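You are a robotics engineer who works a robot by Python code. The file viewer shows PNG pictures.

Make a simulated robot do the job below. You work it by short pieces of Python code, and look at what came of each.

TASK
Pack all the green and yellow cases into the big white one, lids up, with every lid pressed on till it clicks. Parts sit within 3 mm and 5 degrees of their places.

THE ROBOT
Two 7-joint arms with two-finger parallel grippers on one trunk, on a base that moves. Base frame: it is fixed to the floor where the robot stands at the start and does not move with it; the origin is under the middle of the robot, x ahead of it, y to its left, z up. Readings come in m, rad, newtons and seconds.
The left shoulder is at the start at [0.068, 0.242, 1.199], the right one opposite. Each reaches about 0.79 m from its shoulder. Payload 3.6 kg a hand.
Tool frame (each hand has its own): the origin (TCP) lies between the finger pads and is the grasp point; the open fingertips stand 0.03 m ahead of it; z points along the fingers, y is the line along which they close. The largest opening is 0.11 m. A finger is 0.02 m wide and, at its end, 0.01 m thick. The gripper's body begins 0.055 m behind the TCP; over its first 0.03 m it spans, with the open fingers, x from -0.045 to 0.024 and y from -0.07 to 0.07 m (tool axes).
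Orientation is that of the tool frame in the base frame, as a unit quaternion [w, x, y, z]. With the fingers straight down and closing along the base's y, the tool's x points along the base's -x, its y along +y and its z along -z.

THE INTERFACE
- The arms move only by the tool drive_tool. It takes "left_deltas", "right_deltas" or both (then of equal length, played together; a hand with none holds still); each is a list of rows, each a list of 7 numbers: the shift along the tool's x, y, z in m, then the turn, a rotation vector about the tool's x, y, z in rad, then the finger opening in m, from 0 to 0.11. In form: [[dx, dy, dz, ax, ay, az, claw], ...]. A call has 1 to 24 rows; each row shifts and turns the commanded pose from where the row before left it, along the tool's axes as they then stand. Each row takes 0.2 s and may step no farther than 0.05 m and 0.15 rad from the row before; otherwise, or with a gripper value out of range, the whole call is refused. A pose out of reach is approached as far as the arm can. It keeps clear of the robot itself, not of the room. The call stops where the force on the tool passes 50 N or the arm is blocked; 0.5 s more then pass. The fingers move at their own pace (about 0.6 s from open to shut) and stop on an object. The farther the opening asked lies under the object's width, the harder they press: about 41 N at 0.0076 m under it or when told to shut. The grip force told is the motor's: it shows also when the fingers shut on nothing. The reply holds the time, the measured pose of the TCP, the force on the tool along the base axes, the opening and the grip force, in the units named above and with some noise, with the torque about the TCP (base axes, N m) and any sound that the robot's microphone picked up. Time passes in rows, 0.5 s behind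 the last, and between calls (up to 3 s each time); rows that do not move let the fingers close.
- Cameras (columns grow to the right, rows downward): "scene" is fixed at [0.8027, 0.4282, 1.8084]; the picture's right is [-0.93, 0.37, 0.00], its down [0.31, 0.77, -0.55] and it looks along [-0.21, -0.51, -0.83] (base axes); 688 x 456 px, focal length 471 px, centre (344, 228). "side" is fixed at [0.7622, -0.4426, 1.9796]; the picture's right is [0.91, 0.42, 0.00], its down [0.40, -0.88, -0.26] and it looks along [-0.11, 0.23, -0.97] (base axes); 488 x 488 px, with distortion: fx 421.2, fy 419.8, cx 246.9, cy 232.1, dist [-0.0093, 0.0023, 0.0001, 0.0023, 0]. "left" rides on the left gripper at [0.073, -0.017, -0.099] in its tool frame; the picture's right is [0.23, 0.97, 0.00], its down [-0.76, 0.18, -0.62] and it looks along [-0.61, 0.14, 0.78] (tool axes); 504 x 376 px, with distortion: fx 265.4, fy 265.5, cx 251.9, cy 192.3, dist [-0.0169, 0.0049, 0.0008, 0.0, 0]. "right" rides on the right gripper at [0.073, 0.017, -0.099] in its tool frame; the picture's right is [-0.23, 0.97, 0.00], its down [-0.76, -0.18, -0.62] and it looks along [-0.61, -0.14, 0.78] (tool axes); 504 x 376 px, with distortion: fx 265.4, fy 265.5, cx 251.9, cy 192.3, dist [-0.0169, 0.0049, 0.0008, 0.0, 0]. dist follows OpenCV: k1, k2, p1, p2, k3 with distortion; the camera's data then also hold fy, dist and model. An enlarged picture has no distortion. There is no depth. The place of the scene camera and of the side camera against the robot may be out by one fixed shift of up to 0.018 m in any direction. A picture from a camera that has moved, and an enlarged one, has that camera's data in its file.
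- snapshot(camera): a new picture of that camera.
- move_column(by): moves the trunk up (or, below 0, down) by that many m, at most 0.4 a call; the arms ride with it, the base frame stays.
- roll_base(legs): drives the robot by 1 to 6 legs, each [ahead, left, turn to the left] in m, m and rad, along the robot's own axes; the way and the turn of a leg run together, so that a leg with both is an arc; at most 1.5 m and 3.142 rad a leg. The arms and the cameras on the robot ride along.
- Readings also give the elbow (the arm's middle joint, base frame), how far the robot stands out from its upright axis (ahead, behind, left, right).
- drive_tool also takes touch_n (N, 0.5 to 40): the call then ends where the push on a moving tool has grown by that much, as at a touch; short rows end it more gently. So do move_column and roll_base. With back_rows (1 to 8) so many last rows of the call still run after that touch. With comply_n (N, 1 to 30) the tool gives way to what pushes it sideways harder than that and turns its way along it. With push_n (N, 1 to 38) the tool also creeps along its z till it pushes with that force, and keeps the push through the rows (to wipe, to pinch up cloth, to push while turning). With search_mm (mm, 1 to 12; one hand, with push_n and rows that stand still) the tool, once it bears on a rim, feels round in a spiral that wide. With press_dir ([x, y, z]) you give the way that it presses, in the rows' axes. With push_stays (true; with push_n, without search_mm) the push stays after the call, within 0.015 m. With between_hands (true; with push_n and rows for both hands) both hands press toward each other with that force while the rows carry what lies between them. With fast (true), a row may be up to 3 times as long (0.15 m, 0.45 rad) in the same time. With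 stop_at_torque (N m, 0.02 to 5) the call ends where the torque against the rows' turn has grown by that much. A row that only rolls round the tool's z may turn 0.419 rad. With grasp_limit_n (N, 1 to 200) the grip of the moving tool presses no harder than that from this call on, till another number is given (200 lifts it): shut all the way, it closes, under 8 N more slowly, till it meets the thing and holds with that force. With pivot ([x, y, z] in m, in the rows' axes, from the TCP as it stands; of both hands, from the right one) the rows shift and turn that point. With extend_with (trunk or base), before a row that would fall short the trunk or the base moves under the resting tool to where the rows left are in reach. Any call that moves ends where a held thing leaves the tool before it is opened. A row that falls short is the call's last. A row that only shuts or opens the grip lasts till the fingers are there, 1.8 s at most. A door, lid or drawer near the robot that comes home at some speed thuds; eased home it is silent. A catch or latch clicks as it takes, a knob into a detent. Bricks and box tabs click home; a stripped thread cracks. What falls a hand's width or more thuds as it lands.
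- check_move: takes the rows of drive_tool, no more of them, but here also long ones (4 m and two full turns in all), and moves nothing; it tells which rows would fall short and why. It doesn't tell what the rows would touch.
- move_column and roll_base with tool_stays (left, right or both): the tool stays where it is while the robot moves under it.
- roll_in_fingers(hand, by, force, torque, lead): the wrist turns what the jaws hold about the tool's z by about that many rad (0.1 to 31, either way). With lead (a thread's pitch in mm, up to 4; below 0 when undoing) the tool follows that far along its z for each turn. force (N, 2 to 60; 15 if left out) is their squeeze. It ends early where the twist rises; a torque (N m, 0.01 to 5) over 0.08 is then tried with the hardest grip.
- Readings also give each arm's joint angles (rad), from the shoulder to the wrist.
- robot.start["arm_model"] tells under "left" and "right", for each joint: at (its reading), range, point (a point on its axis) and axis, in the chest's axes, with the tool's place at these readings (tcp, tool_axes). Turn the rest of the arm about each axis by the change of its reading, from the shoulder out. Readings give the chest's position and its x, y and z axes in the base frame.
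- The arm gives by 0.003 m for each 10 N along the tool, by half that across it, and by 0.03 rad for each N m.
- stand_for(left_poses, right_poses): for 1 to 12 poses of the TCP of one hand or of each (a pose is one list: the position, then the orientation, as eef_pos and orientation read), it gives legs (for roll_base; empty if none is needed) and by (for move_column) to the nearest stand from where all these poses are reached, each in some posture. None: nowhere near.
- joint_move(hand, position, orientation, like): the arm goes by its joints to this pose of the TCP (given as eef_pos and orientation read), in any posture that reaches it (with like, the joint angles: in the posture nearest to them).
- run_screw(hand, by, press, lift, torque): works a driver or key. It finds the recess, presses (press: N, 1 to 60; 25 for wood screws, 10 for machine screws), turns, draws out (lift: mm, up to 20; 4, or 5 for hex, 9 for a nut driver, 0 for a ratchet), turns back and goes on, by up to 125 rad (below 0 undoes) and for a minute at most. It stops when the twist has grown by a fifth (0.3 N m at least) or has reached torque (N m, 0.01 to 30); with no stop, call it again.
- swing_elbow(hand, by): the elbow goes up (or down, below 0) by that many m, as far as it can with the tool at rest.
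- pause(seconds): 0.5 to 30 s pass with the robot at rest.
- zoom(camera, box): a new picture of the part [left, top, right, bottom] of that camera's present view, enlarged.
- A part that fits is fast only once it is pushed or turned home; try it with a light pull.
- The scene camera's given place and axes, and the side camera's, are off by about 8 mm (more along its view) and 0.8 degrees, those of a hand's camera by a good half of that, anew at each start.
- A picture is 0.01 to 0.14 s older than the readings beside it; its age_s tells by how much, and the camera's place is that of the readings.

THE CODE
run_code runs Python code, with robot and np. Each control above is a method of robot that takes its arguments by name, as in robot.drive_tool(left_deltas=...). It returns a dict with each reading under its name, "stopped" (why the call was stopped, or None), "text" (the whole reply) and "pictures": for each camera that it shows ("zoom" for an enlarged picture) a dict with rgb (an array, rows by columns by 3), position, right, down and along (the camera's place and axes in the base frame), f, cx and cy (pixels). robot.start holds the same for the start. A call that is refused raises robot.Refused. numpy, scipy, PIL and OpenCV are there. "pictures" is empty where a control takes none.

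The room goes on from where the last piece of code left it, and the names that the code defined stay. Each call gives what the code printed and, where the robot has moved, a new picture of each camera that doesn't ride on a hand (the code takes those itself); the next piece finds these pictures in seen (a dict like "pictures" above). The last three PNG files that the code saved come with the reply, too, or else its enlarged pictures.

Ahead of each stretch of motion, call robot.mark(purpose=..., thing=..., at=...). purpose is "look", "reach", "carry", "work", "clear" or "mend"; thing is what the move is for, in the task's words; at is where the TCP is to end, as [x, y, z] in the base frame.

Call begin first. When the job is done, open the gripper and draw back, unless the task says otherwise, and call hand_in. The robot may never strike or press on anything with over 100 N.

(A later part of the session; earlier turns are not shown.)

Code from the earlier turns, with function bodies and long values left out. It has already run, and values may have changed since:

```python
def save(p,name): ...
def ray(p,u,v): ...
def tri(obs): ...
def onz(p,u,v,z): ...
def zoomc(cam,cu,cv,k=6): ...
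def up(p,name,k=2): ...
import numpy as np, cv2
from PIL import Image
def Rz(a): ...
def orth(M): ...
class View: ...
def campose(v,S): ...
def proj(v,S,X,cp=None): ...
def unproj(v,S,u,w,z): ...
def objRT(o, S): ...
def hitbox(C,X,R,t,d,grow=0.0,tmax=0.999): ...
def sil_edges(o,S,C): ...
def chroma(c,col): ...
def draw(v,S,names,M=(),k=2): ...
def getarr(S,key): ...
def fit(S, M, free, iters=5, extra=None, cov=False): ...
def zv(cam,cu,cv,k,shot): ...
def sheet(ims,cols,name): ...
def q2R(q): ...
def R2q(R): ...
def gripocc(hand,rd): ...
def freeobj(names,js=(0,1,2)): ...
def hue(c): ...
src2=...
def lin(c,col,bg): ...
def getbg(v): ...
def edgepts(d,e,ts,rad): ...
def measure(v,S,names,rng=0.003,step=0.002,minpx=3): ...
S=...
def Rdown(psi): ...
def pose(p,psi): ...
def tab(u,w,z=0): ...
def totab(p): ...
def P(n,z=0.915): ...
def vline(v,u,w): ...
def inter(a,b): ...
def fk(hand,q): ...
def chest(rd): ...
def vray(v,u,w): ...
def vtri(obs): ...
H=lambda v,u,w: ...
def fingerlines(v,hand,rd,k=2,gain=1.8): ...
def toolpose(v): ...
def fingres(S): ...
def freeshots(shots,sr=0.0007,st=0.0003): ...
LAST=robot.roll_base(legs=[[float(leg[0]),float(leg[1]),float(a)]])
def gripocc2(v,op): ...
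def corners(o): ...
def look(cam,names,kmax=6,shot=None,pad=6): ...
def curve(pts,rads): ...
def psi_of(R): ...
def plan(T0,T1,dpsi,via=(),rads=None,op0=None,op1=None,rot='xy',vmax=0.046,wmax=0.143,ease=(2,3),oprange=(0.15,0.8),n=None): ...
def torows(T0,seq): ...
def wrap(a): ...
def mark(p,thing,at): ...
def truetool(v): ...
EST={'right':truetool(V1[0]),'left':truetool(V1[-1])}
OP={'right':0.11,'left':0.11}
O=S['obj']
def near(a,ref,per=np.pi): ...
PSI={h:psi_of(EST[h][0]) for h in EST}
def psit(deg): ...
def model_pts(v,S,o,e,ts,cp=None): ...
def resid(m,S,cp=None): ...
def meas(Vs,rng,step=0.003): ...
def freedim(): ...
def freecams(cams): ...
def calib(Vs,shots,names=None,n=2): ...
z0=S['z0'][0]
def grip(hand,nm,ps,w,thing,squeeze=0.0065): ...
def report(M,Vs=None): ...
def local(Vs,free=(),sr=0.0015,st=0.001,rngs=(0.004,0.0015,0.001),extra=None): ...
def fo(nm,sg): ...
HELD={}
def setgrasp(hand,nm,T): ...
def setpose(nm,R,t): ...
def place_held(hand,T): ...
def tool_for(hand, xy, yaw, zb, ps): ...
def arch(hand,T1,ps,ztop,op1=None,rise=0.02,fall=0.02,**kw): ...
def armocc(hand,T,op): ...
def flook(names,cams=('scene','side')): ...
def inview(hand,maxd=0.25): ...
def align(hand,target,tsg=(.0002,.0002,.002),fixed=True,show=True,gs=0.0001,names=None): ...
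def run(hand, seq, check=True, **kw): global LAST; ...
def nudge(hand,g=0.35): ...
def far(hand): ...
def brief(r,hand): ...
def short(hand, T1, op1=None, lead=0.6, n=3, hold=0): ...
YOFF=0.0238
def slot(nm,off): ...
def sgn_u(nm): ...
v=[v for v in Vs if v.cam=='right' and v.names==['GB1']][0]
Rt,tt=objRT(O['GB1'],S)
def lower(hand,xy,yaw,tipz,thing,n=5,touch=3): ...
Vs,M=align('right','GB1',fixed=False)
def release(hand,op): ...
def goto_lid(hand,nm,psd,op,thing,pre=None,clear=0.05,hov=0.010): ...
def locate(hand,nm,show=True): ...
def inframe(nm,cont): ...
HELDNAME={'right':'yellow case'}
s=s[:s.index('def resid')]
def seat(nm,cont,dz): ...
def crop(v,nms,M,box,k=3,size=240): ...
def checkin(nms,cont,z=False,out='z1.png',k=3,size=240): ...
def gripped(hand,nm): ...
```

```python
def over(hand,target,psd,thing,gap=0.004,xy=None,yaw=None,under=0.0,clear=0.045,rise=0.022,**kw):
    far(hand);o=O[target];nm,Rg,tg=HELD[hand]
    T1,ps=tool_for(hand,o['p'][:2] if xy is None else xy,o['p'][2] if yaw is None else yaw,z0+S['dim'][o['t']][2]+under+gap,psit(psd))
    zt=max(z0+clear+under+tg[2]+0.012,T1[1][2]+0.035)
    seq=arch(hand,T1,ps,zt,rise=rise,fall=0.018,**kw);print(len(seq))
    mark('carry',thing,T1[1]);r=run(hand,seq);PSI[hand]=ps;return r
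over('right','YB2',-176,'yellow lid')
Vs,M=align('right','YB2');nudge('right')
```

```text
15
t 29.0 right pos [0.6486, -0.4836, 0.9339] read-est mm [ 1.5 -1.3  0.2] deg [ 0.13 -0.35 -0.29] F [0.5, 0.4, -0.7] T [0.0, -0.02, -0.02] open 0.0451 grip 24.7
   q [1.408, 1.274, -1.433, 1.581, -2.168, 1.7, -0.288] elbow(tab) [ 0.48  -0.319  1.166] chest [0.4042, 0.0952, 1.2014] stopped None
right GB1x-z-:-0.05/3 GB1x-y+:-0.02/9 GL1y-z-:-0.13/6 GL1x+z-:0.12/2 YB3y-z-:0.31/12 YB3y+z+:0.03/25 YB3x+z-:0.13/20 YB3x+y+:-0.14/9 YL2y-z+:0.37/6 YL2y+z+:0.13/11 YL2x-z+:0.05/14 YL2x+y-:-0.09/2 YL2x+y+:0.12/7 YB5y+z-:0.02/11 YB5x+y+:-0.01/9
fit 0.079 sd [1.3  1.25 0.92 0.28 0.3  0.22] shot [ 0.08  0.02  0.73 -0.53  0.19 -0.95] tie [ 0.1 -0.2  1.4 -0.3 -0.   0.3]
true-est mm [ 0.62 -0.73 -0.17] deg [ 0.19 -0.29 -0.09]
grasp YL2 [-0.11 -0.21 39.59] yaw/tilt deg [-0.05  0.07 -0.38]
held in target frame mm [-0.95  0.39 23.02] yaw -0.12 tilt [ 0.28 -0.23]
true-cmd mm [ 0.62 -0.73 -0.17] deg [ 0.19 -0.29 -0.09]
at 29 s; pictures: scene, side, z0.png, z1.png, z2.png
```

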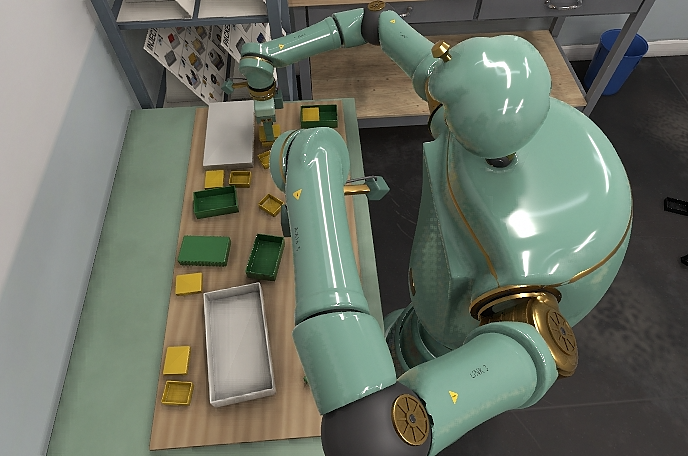

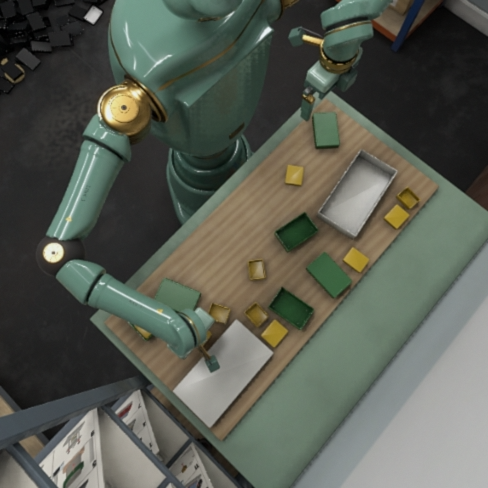

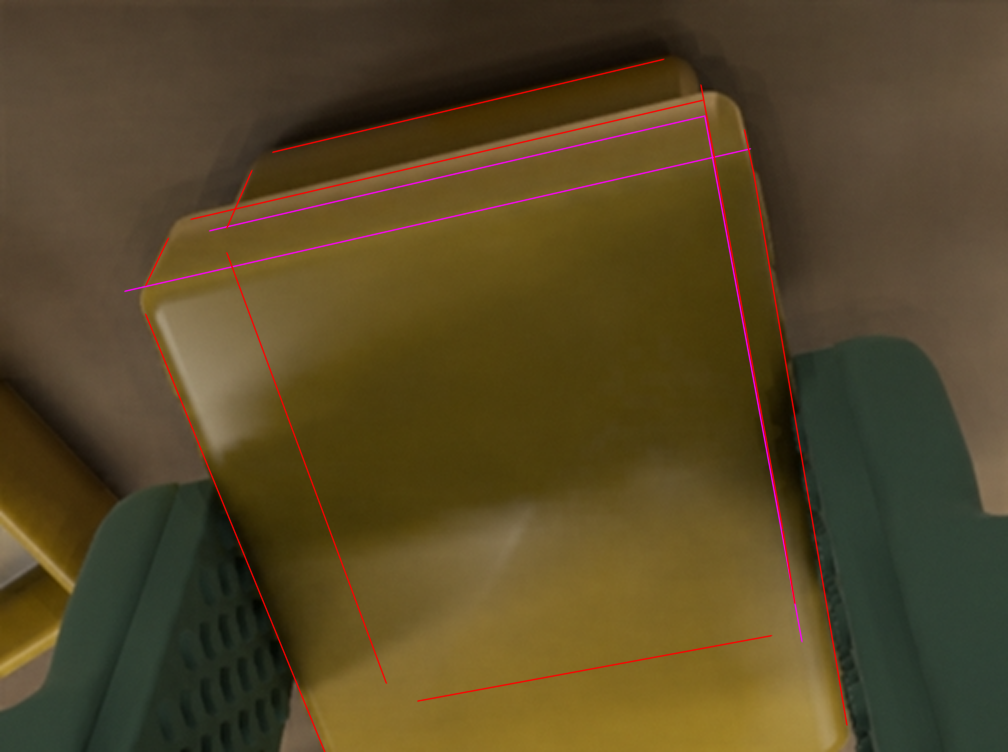

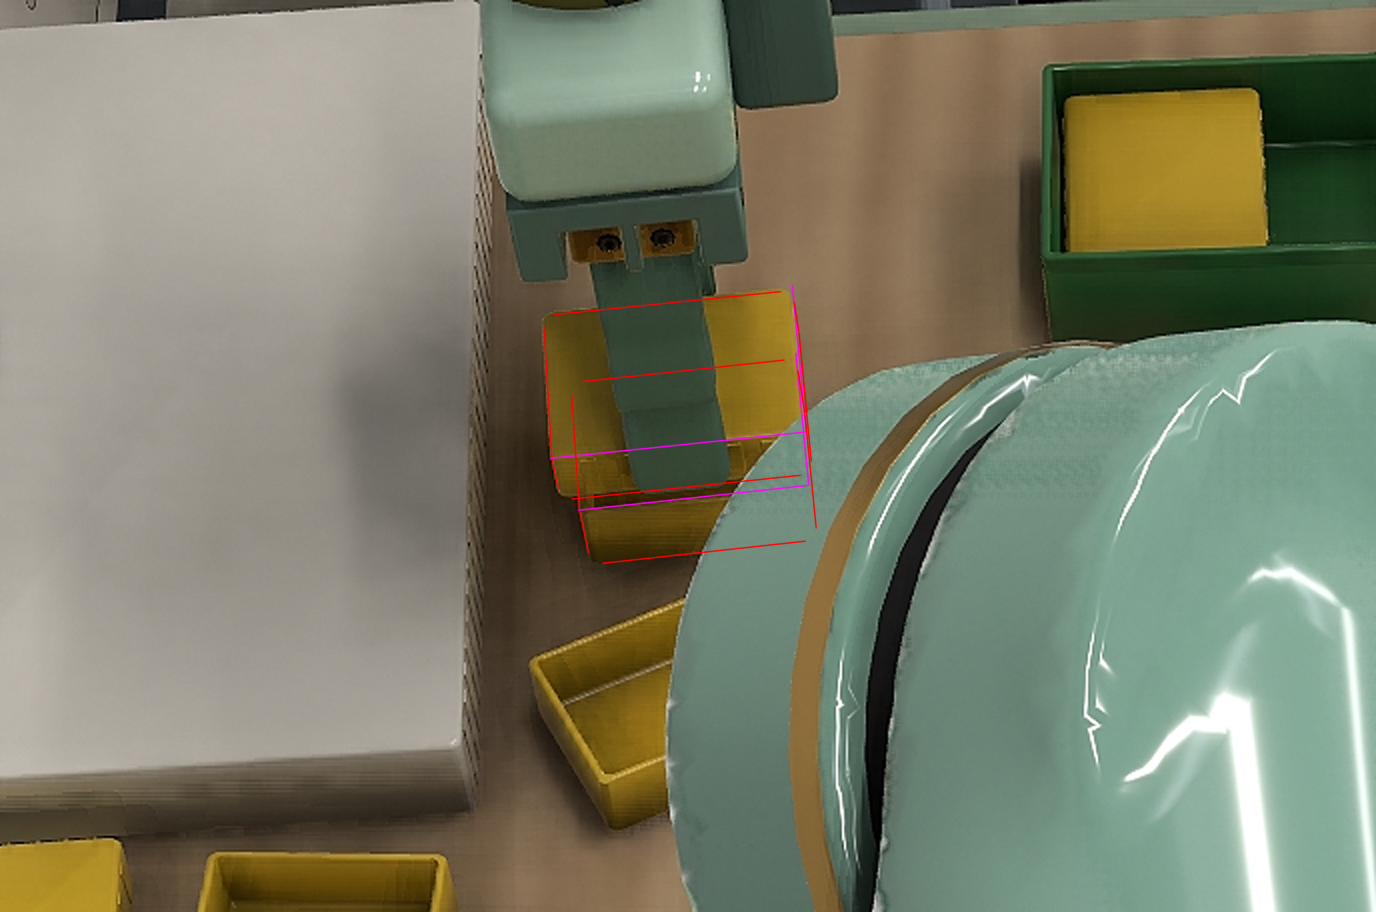

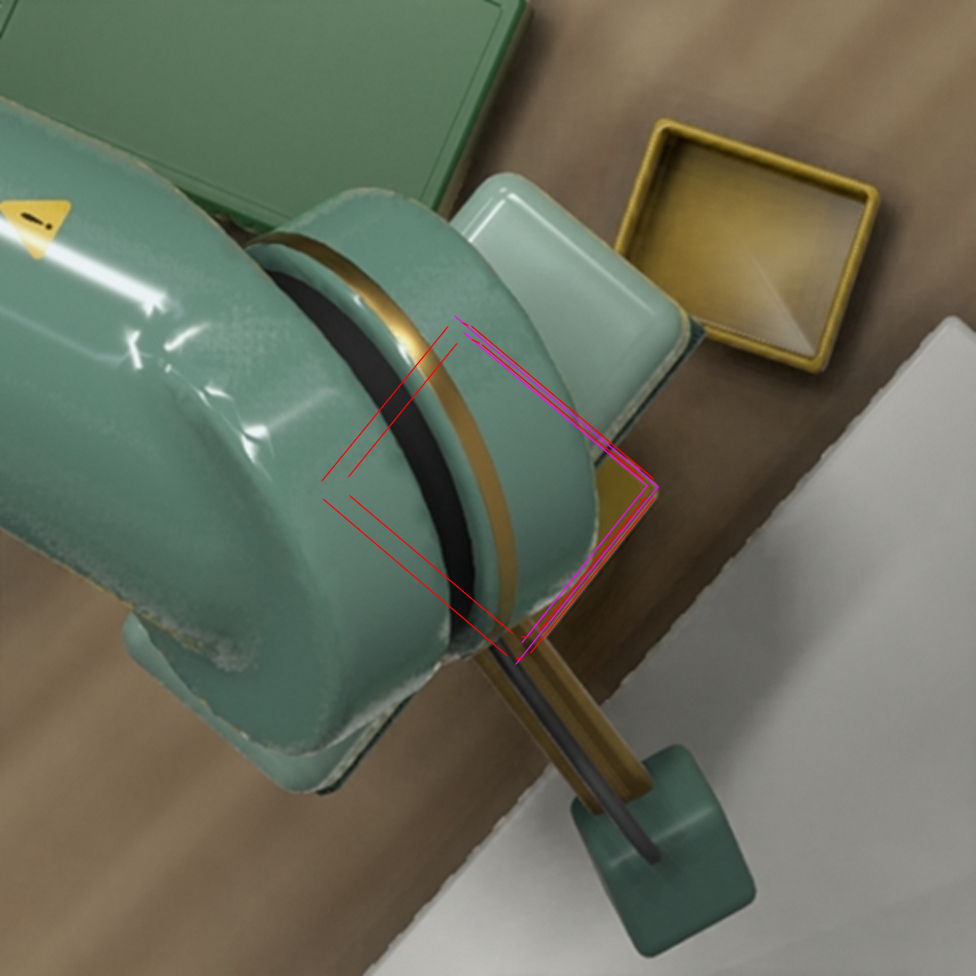

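```python
def press(hand,target,seatz,thing,touch=7,gain=0.9,over=0.003,n=7,lead=0.14,yawgain=0.0):
    nm=HELD[hand][0];R,t=EST[hand]
    d=gain*(O[target]['p'][:2]-O[nm]['p'][:2]);dz=seatz-over-O[nm]['p'][3]
    dy=yawgain*wrap(2*(O[target]['p'][2]-O[nm]['p'][2]))/2
    T1=(Rz(dy)@R,t+np.r_[d,dz]);mark('work',thing,T1[1]+[0,0,over]);PSI[hand]+=dy
    return run(hand,short(hand,T1,n=n,lead=lead),touch_n=touch)
r=press('right','YB2',0.0065,'yellow lid')
Vs,M=align('right','YB2',tsg=(.001,.001,.02),fixed=False)
```

```text
t 30.7 right pos [0.6467, -0.4816, 0.9164] read-est mm [-0.2  0.9  2.3] deg [-0.16  0.06 -0.09] F [0.6, 0.1, 2.7] T [-0.03, 0.05, 0.03] open 0.0451 grip 24.9
   q [1.408, 1.267, -1.489, 1.573, -2.14, 1.628, -0.257] elbow(tab) [ 0.483 -0.318  1.169] chest [0.4041, 0.0953, 1.2017] stopped None
   >> heard : snap
right GL1y-z-:-0.31/5 GL1x+z-:-0.01/4 YB3y-z-:0.10/6 YB3y+z+:0.01/25 YB3x+z+:-0.05/20 YB3x+y-:0.08/9 YL2y+z+:0.02/11 YL2x-z+:0.02/18 YL2x+y+:0.04/7
fit 0.032 sd [1.43 1.35 1.31 0.27 0.32 0.31] shot [ 0.06  0.07 -0.2  -1.03  0.71 -0.48] tie [ 0.2  0.7  0.4 -0.2  0.1 -0.7]
true-est mm [-0.43  0.72  1.95] deg [-0.08  0.1   0.  ]
grasp YL2 [-0.1  -0.3  39.55] yaw/tilt deg [-0.11  0.06 -0.37]
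held in target frame mm [ 0.53 -0.57  5.49] yaw -0.05 tilt [ 0.19 -0.17]
at 31 s; pictures: scene, side, z0.png
```

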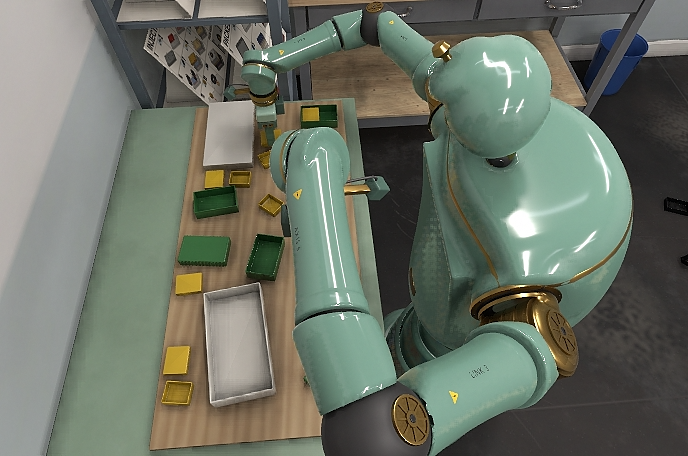

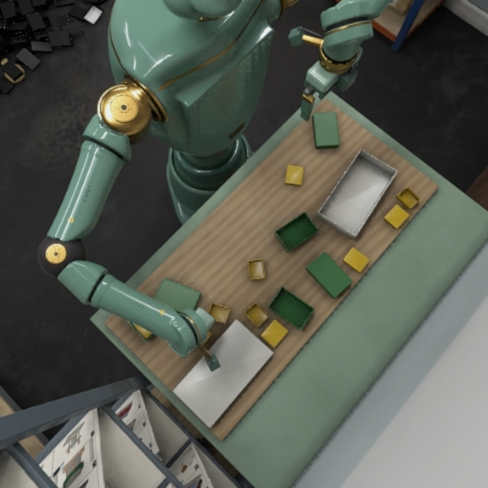

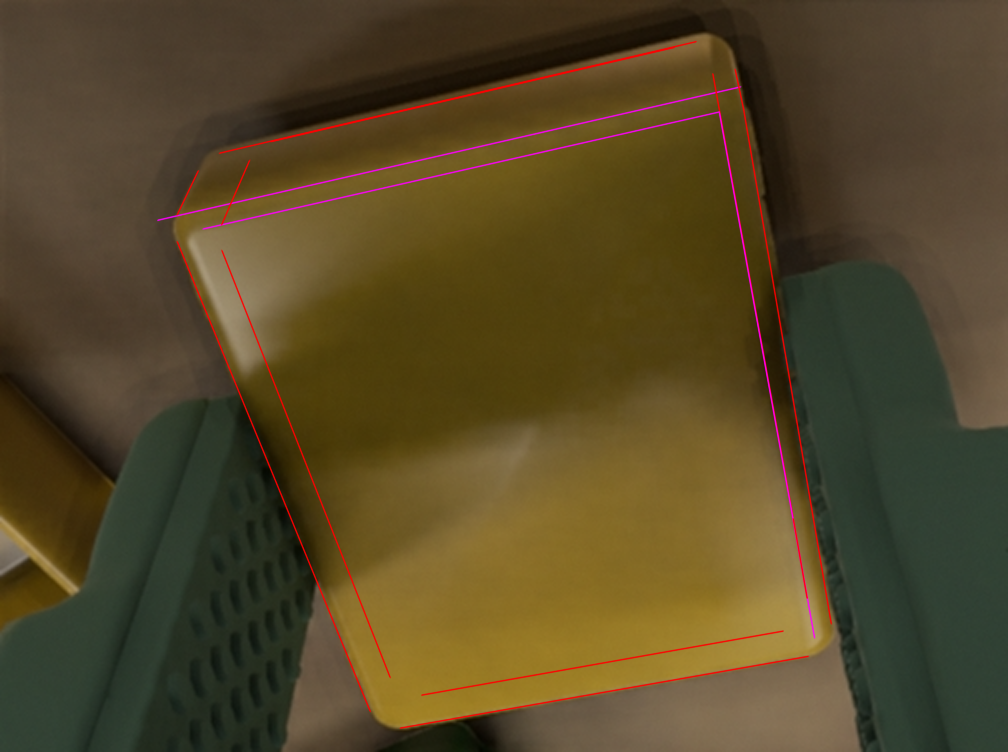

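```python
def hide(n): O[n]['off']=True;O[n]['hid']=True
hide('YB2')
over('right','GB1',-92,'yellow case',gap=0.002,xy=slot('GB1',-0.024*sgn_u('GB1')),yaw=O['GB1']['p'][2]+np.pi/2,under=0.0065,rise=0.03)
Vs,M=align('right','GB1',fixed=False);nudge('right');inframe('YL1','GB1')
```

```text
15
t 34.1 right pos [0.478, -0.4968, 0.9483] read-est mm [-0.3  1.9 -0.4] deg [ 0.19 -0.06 -0.09] F [0.7, -0.1, 0.6] T [0.01, -0.01, -0.04] open 0.0451 grip 24.8
   q [1.466, 1.799, -1.566, 1.944, -2.077, 1.6, -1.88] elbow(tab) [ 0.328 -0.339  1.205] chest [0.4049, 0.0953, 1.1991] stopped None
right GB1y-z-:-0.00/40 GB1y+z+:0.05/3 GB1x-z+:0.04/32 GB1x-y-:0.00/14 GB1x+y-:0.09/14 GL1y-z+:0.26/3 GL1x-z+:0.01/10 YL1y-z+:-0.02/27 YL1x-z+:-0.07/2 YL2y+z+:-0.02/11 YL2x-z+:-0.02/22 YL2x+y+:0.00/7
fit 0.049 sd [1.41 1.44 1.18 0.25 0.26 0.22] shot [-0.17  0.19  0.21 -0.53  0.41 -0.46] tie [ 0.3  0.3 -0.4 -0.   0.3 -0.5]
true-est mm [ 0.69  1.14 -0.39] deg [-0.03 -0.13 -0.02]
grasp YL2 [-0.05 -0.28 39.58] yaw/tilt deg [-0.15  0.04 -0.37]
held in target frame mm [23.8  -1.41 37.75] yaw 0.13 tilt [-0.13 -0.04]
true-cmd mm [ 0.69  1.14 -0.39] deg [-0.03 -0.13 -0.02]
YL1 in GB1 [-23.09   1.49   8.7 ] yaw 1.21 tilt [0. 0.]
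at 34 s; pictures: scene, side, z0.png
```

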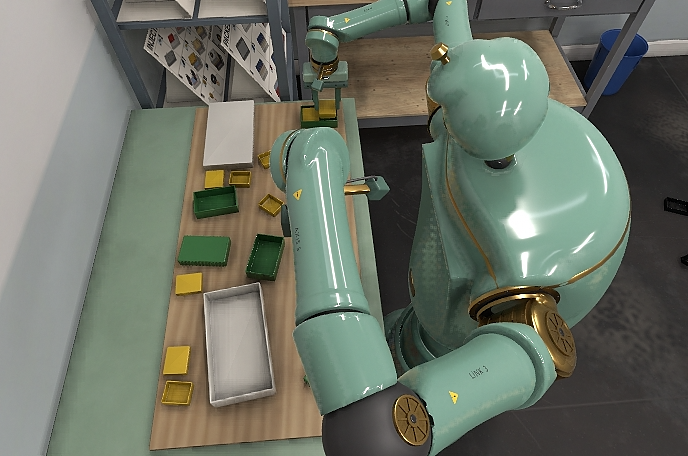

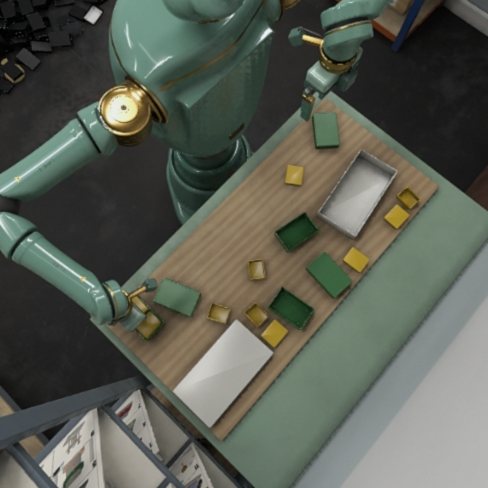

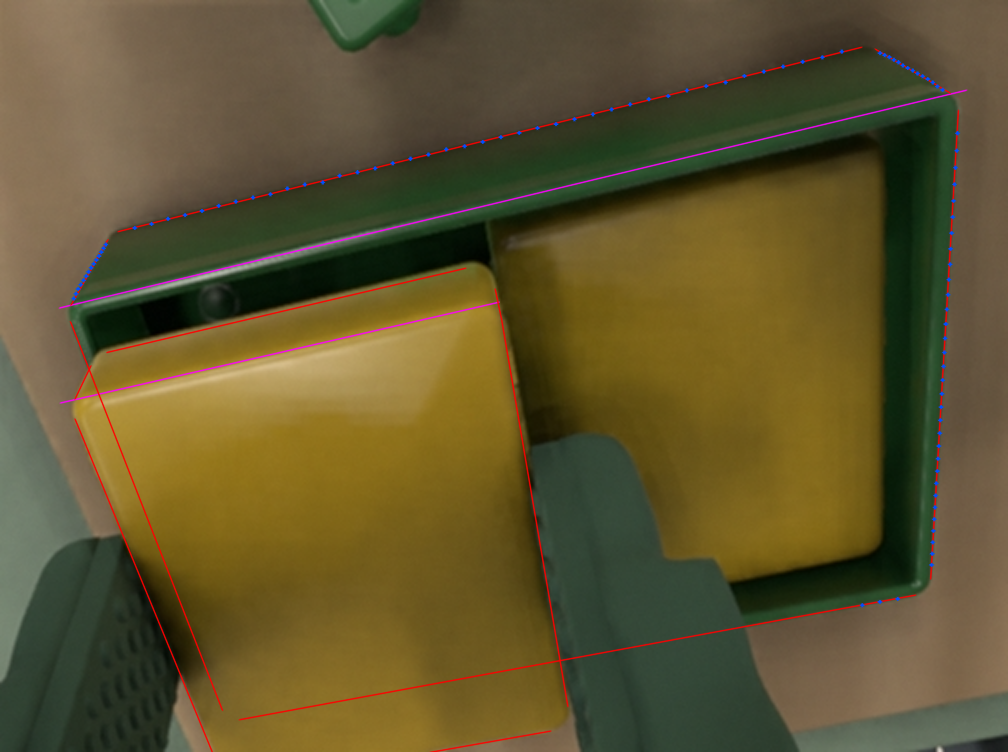

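```python
r=lower('right',slot('GB1',-0.0242*sgn_u('GB1')),O['GB1']['p'][2]+np.pi/2+0.005,z0+0.0297+0.0005,'yellow case')
Vs,M=align('right','GB1',tsg=(.001,.001,.01),fixed=False);inframe('YL1','GB1')
```

```text
t 35.6 right pos [0.477, -0.4986, 0.932] read-est mm [-1.2  0.1  0.8] deg [ 0.13  0.01 -0.24] F [-0.4, 0.0, 0.2] T [-0.02, 0.01, -0.04] open 0.0451 grip 24.5
   q [1.449, 1.789, -1.602, 1.929, -2.065, 1.532, -1.855] elbow(tab) [ 0.33  -0.335  1.206] chest [0.4048, 0.0953, 1.1991] stopped None
right GB1y-z-:-0.02/40 GB1y+z+:0.01/4 GB1x-z+:0.02/32 GB1x-y-:-0.01/14 GB1x+y-:0.07/14 GL1y-z+:0.13/3 GL1x-z+:0.02/9 YL1y-z+:0.00/27 YL1x-z+:-0.02/3 YL2y-z+:0.07/2 YL2y+z+:0.61/12 YL2x-z+:-0.02/22
fit 0.035 sd [1.41 1.45 1.28 0.24 0.25 0.23] shot [-0.2  -0.01 -0.49 -0.34 -0.29 -0.51] tie [-0.7  0.6  0.5 -0.2  0.2 -0.7]
true-est mm [-0.26 -0.51  1.44] deg [-0.05 -0.01 -0.16]
grasp YL2 [-0.01 -0.37 39.54] yaw/tilt deg [-0.21  0.02 -0.34]
held in target frame mm [24.39  0.59 22.1 ] yaw 0.23 tilt [-0.14 -0.02]
YL1 in GB1 [-23.05   1.4    8.7 ] yaw 1.26 tilt [0. 0.]
at 36 s; pictures: scene, side, z0.png
```

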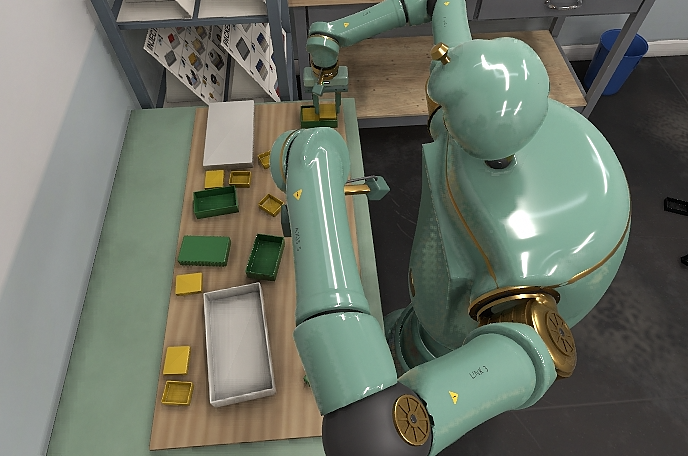

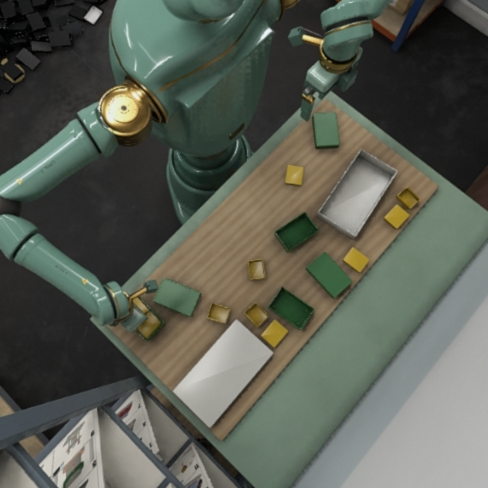

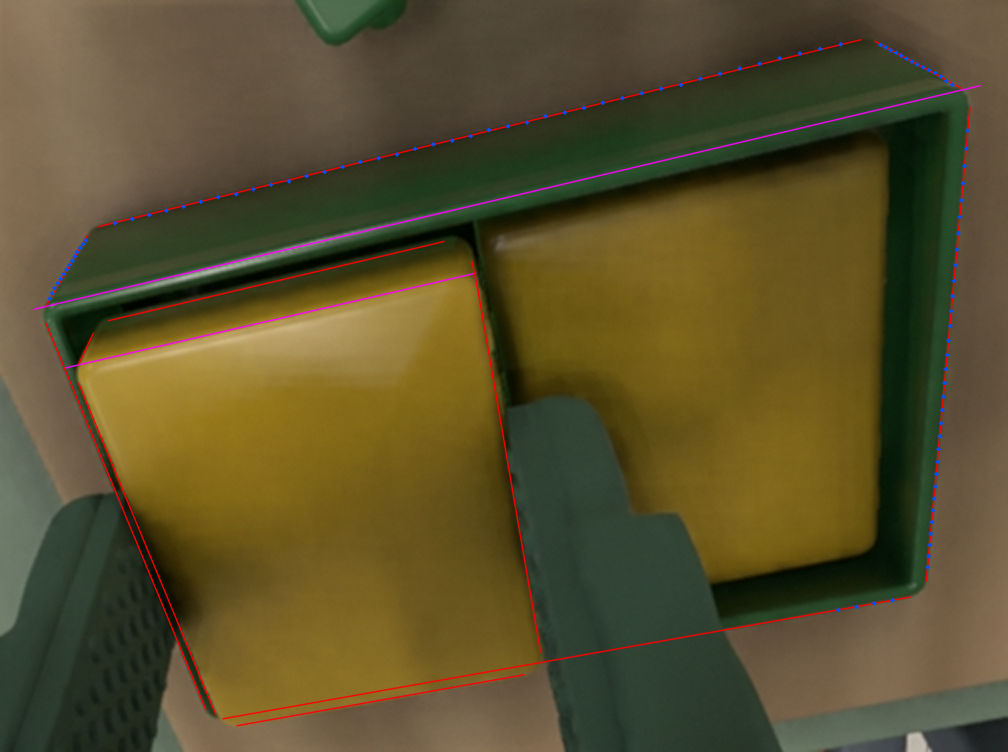

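```python
def letgo(hand,op,thing,down=0.0):
    R,t=EST[hand];t=t-[0,0,down];seq=([(R,t,OP[hand])] if down>0 else [])+[(R,t,op)]
    mark('clear',thing,t);r=run(hand,seq);HELD.pop(hand,None);return r
letgo('right',0.052,'yellow case',down=0.0012)
goto_lid('right','GL1',-160,0.085,'green lid')
seat('YL2','GB1',0.0087)
Vh,M=locate('right','GL1');nudge('right')
checkin(['YL1','YL2'],'GB1')
```

```text
t 36.3 right pos [0.4779, -0.5002, 0.9313] read-est mm [-0.  -1.  -0.1] deg [0.18 0.01 0.49] F [0.3, -0.1, -0.1] T [-0.01, 0.02, 0.03] open 0.0521 grip 0.0
   q [1.447, 1.785, -1.602, 1.925, -2.063, 1.532, -1.866] elbow(tab) [ 0.33  -0.335  1.206] chest [0.4049, 0.0953, 1.1991] stopped None
12
t 39.3 right pos [0.5569, -0.4195, 0.9349] read-est mm [0.5 2.3 1.5] deg [-0.01  0.23 -0.1 ] F [0.3, 0.4, 0.3] T [0.03, -0.01, 0.0] open 0.085 grip 0.0
   q [1.403, 1.569, -1.508, 2.07, -2.175, 1.628, -0.342] elbow(tab) [ 0.394 -0.342  1.19 ] chest [0.4049, 0.0953, 1.1991] stopped None
GB1y-z-:-0.04/21 GB1y+z+:0.00/14 GB1x-z-:0.13/32 GB1x-y+:-0.29/4 GB1x+y-:-0.03/8 GL1y-z+:0.16/12 GL1y+z+:0.57/12 GL1x-z+:-0.01/33 GL1x+z-:0.14/8 GL1x+y-:-0.01/11 GL1x+y+:-0.72/10 YL1x-z+:-0.00/16
fit 0.061 sd [1.22 1.39 1.18 0.27 0.3  0.22] shot [-0.31  0.55  0.62 -0.9  -0.49 -0.54]
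true-cmd mm [-0.49  1.65  1.58] deg [ 0.01  0.2  -0.13]
YL1x-z+:-0.40/10 YL2x-z+:-0.00/14 GB1y+z+:0.09/40 GB1x-z-:0.15/30 GB1x+z+:-0.03/23 GB1x-y+:-0.39/14
YL1 in GB1 [-23.11   2.92   8.7 ] yaw 1.28 tilt [0. 0.]
YL2 in GB1 [24.36  0.63  8.7 ] yaw 0.67 tilt [0. 0.]
[ 0.11  0.1   3.6   2.86  0.94 28.38  2.84  0.97  9.59]
at 39 s; pictures: scene, side, z0.png, z1.png
```

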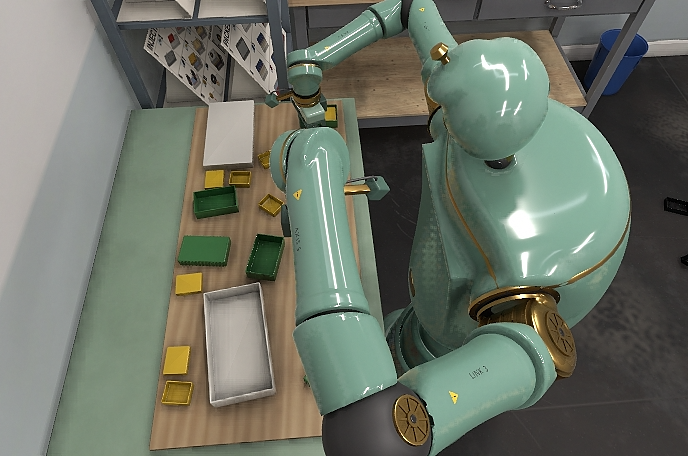

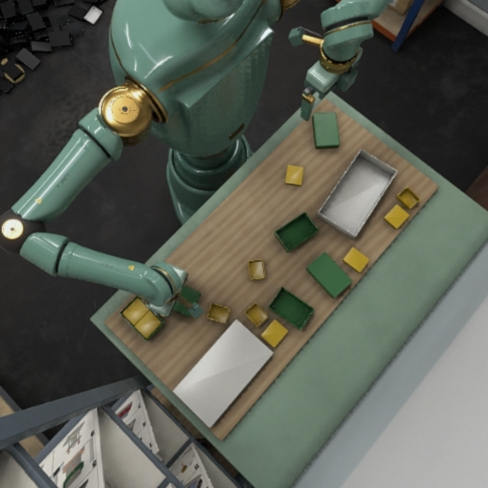

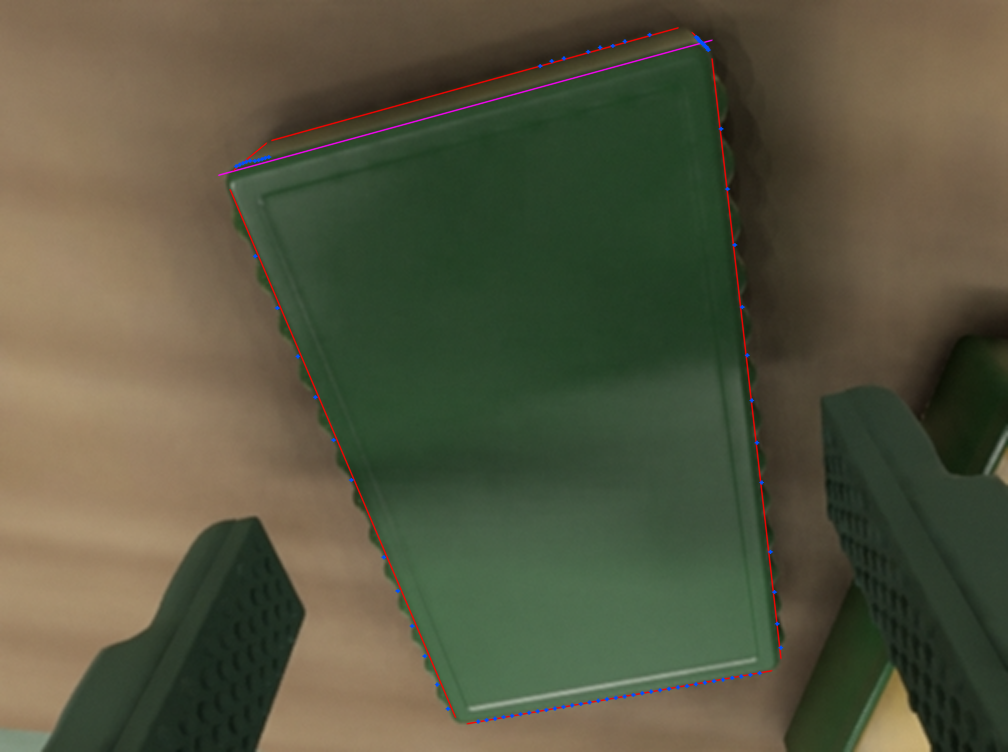

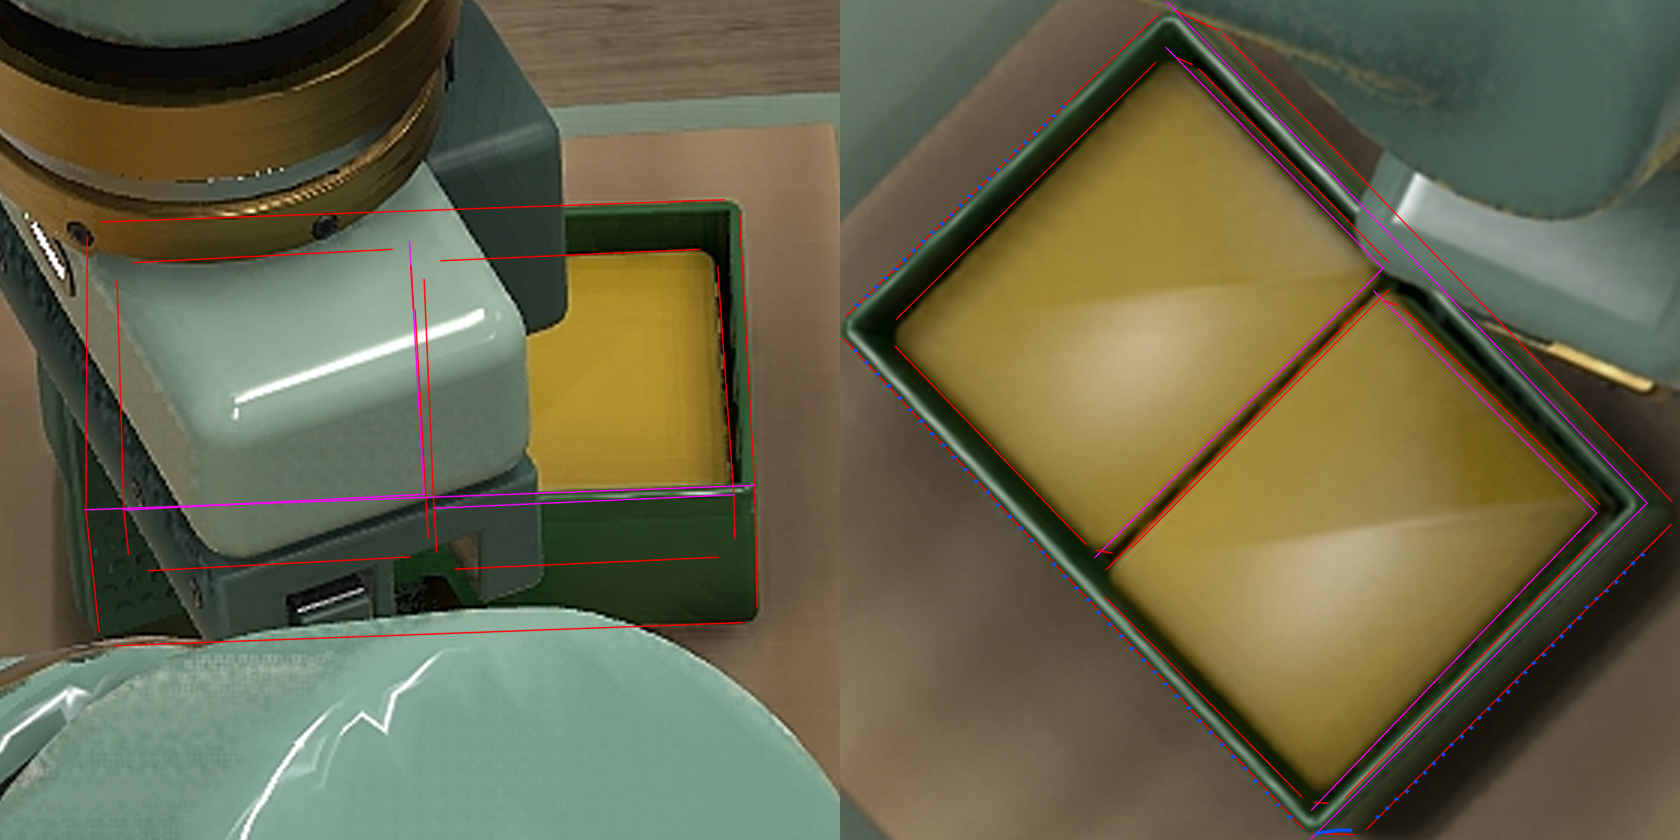

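```python
s=open('vis2.py').read().replace("np.linalg.norm(uv[0]-uv[-1])<8","np.linalg.norm(uv[0]-uv[-1])<(8 if v.cam in('scene','side') else 16)");open('vis2.py','w').write(s);exec(s)
O['YL1']['p'][:2]=O['GB1']['p'][:2]+(Rz(O['GB1']['p'][2])@np.array([-0.0231,0.0015,0]))[:2]
o=O['YL6'];ps=near(o['p'][2],psit(-92));tg=np.array([*o['p'][:2],z0+0.0144+0.012+0.03])
seq=plan(EST['left'],(Rdown(ps),tg),ps-PSI['left'],via=[tg+[0,0,0.11]],rads=[(0.15,0.075)],op0=0.11,op1=0.061,rot='xy')
print(len(seq))
rows=torows(EST['left'],seq);print(robot.check_move(left_deltas=rows+[[0,0,0.02,0,0,0,0.06]])['text'])
mark('reach','yellow lid',tg);run('left',seq);PSI['left']=ps
p=robot.snapshot(camera='left')['pictures']['left'];up(p,'z1.png')
Vh,M=locate('left','YL6');nudge('left');VL1=Vh
```

```text
16
every row is in reach
t 43.0 left pos [1.0035, 0.0268, 0.9274] read-est mm [ 1.1 -0.   0. ] deg [-0.04  0.25  0.02] F [-0.9, -0.2, 0.1] T [0.02, 0.02, 0.0] open 0.0609 grip 0.1
   q [1.426, 0.073, -1.098, 0.634, 1.686, -1.953, -0.469] elbow(tab) [0.684 0.445 1.127] chest [0.4032, 0.0965, 1.2029] stopped None
YL6y-z+:0.12/14 YL6y+z+:0.11/27 YL6x-z+:-0.01/22 YL6x+z-:0.01/22 YB6y+z+:0.01/25 YB6x-z+:0.17/5 YB6x+z+:0.00/4
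fit 0.035 sd [1.35 1.44 1.31 0.24 0.22 0.16] shot [-0.56  0.01  0.74  0.37 -1.69 -1.88]
true-cmd mm [0.92 1.04 0.56] deg [-0.13  0.31  0.01]
at 43 s; pictures: scene, side, z1.png, z0.png
```

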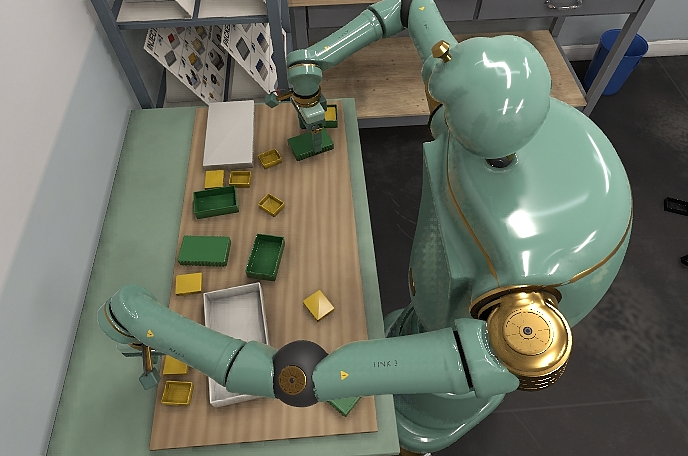

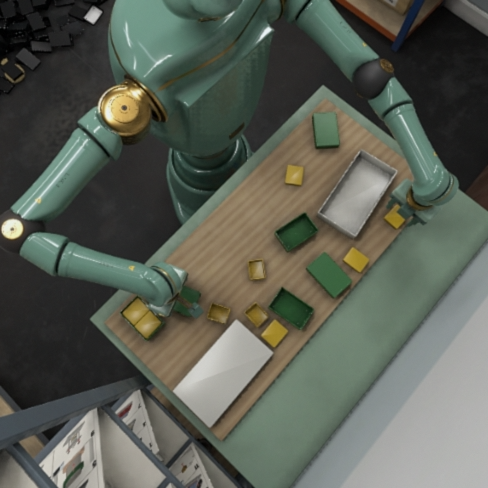

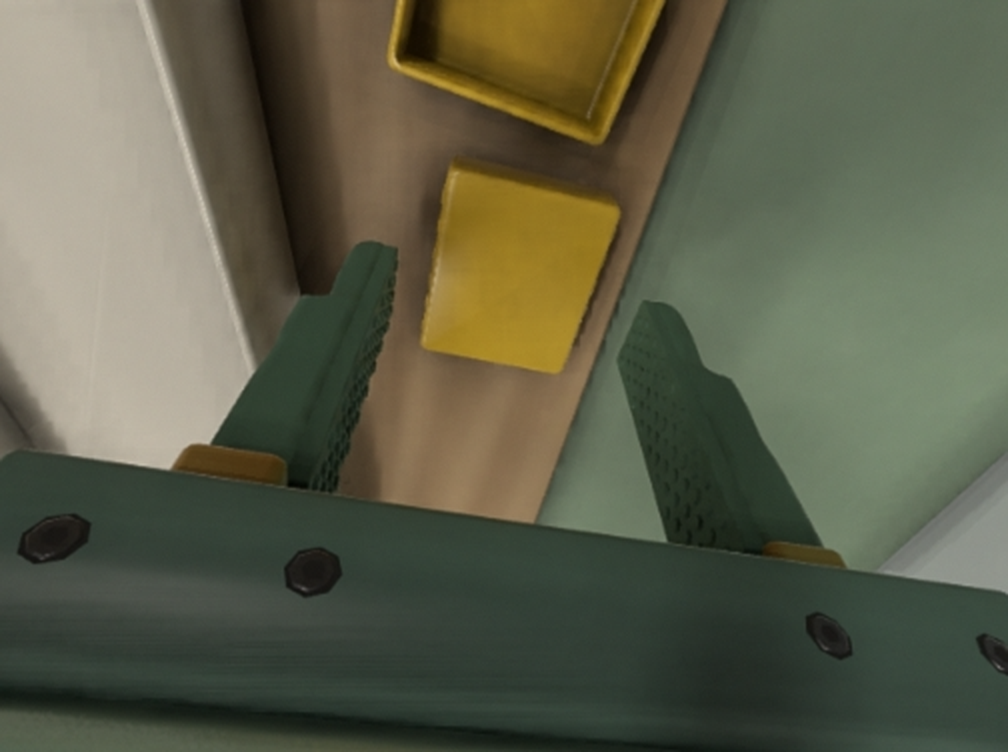

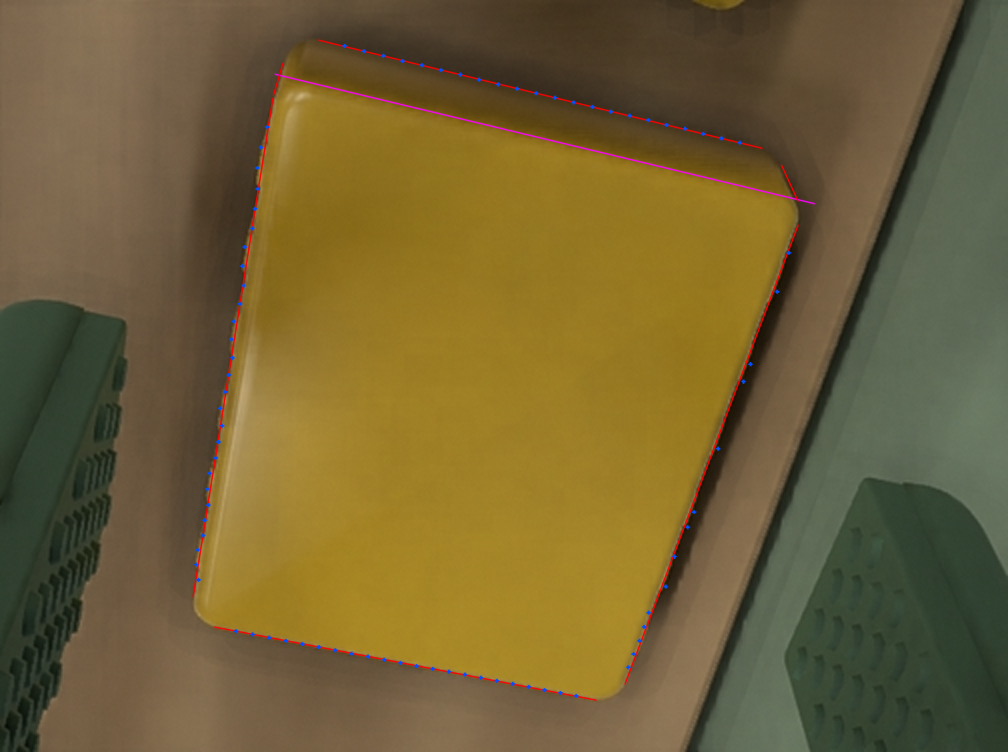

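```python
grip('left','YL6',near(O['YL6']['p'][2],PSI['left']),0.0458,'yellow lid')
Vh2=gripped('left','YL6');Image.open('z0.png').save('g.png')
assert abs(HELD['left'][2][2]-0.039)<0.002 and 0.043<LAST['left_opening']<0.047
over('left','YB6',-8,'yellow lid',clear=0.04,rise=0.032)
Vs,M=align('left','YB6');nudge('left')
```

```text
t 45.4 left pos [1.0031, 0.0277, 0.909] read-est mm [ 0.7  0.6 -0.8] deg [ 0.13 -0.19  0.08] F [-0.01, -0.27, 0.07] T [0.03, -0.03, 0.02] open 0.045 grip 24.8
   q [1.4, 0.061, -1.105, 0.606, 1.641, -1.894, -0.51] elbow(tab) [0.682 0.442 1.116] chest [0.4032, 0.0963, 1.2029] stopped None
YL6y-z+:0.05/10 YL6y+z+:0.02/6 YL6x-z+:0.00/22 YL6x+z-:-0.00/19 YB6y+z+:-0.00/21 YB6x+z+:0.00/4
fit 0.055 sd [1.44 1.45 1.42 0.23 0.22 0.22] shot [-0.35  0.08  0.53 -0.54 -1.44 -1.18]
grasp YL6 [-0.34 -0.33 37.18] yaw/tilt deg [0.36 0.09 0.18]
true-cmd mm [ 0.79  0.76 -1.31] deg [-0.06  0.    0.06]
14
t 48.7 left pos [1.0123, 0.0912, 0.9329] read-est mm [-0.5 -0.2  1.7] deg [ 0.04  0.06 -0.18] F [-0.8, 0.2, -0.4] T [0.0, 0.01, 0.01] open 0.045 grip 24.8
   q [1.41, 0.295, -1.171, 0.883, 1.81, -1.99, 1.054] elbow(tab) [0.677 0.517 1.121] chest [0.405, 0.097, 1.2014] stopped None
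left YL6y-z+:-0.01/13 YL6y+z+:-0.00/6 YL6x-z+:-0.03/22 YB6x+z-:0.01/20 YB6x+y-:0.00/4
side YB6y+z-:0.03/11
fit 0.03 sd [1.47 1.46 1.47 0.44 0.31 0.94] shot [-0.31 -0.41 -0.04  1.14 -0.88  0.31] tie [-0.5  0.3 -0.6 -0.2  0.1 -0.4]
true-est mm [-0.67 -1.35  1.61] deg [ 0.14  0.   -0.3 ]
grasp YL6 [-0.27 -0.33 37.24] yaw/tilt deg [0.33 0.08 0.2 ]
held in target frame mm [ 0.07  1.42 24.59] yaw -0.26 tilt [-0.11 -0.07]
true-cmd mm [-0.67 -1.35  1.61] deg [ 0.14  0.   -0.3 ]
at 49 s; pictures: scene, side, z0.png, z1.png, z2.png
```

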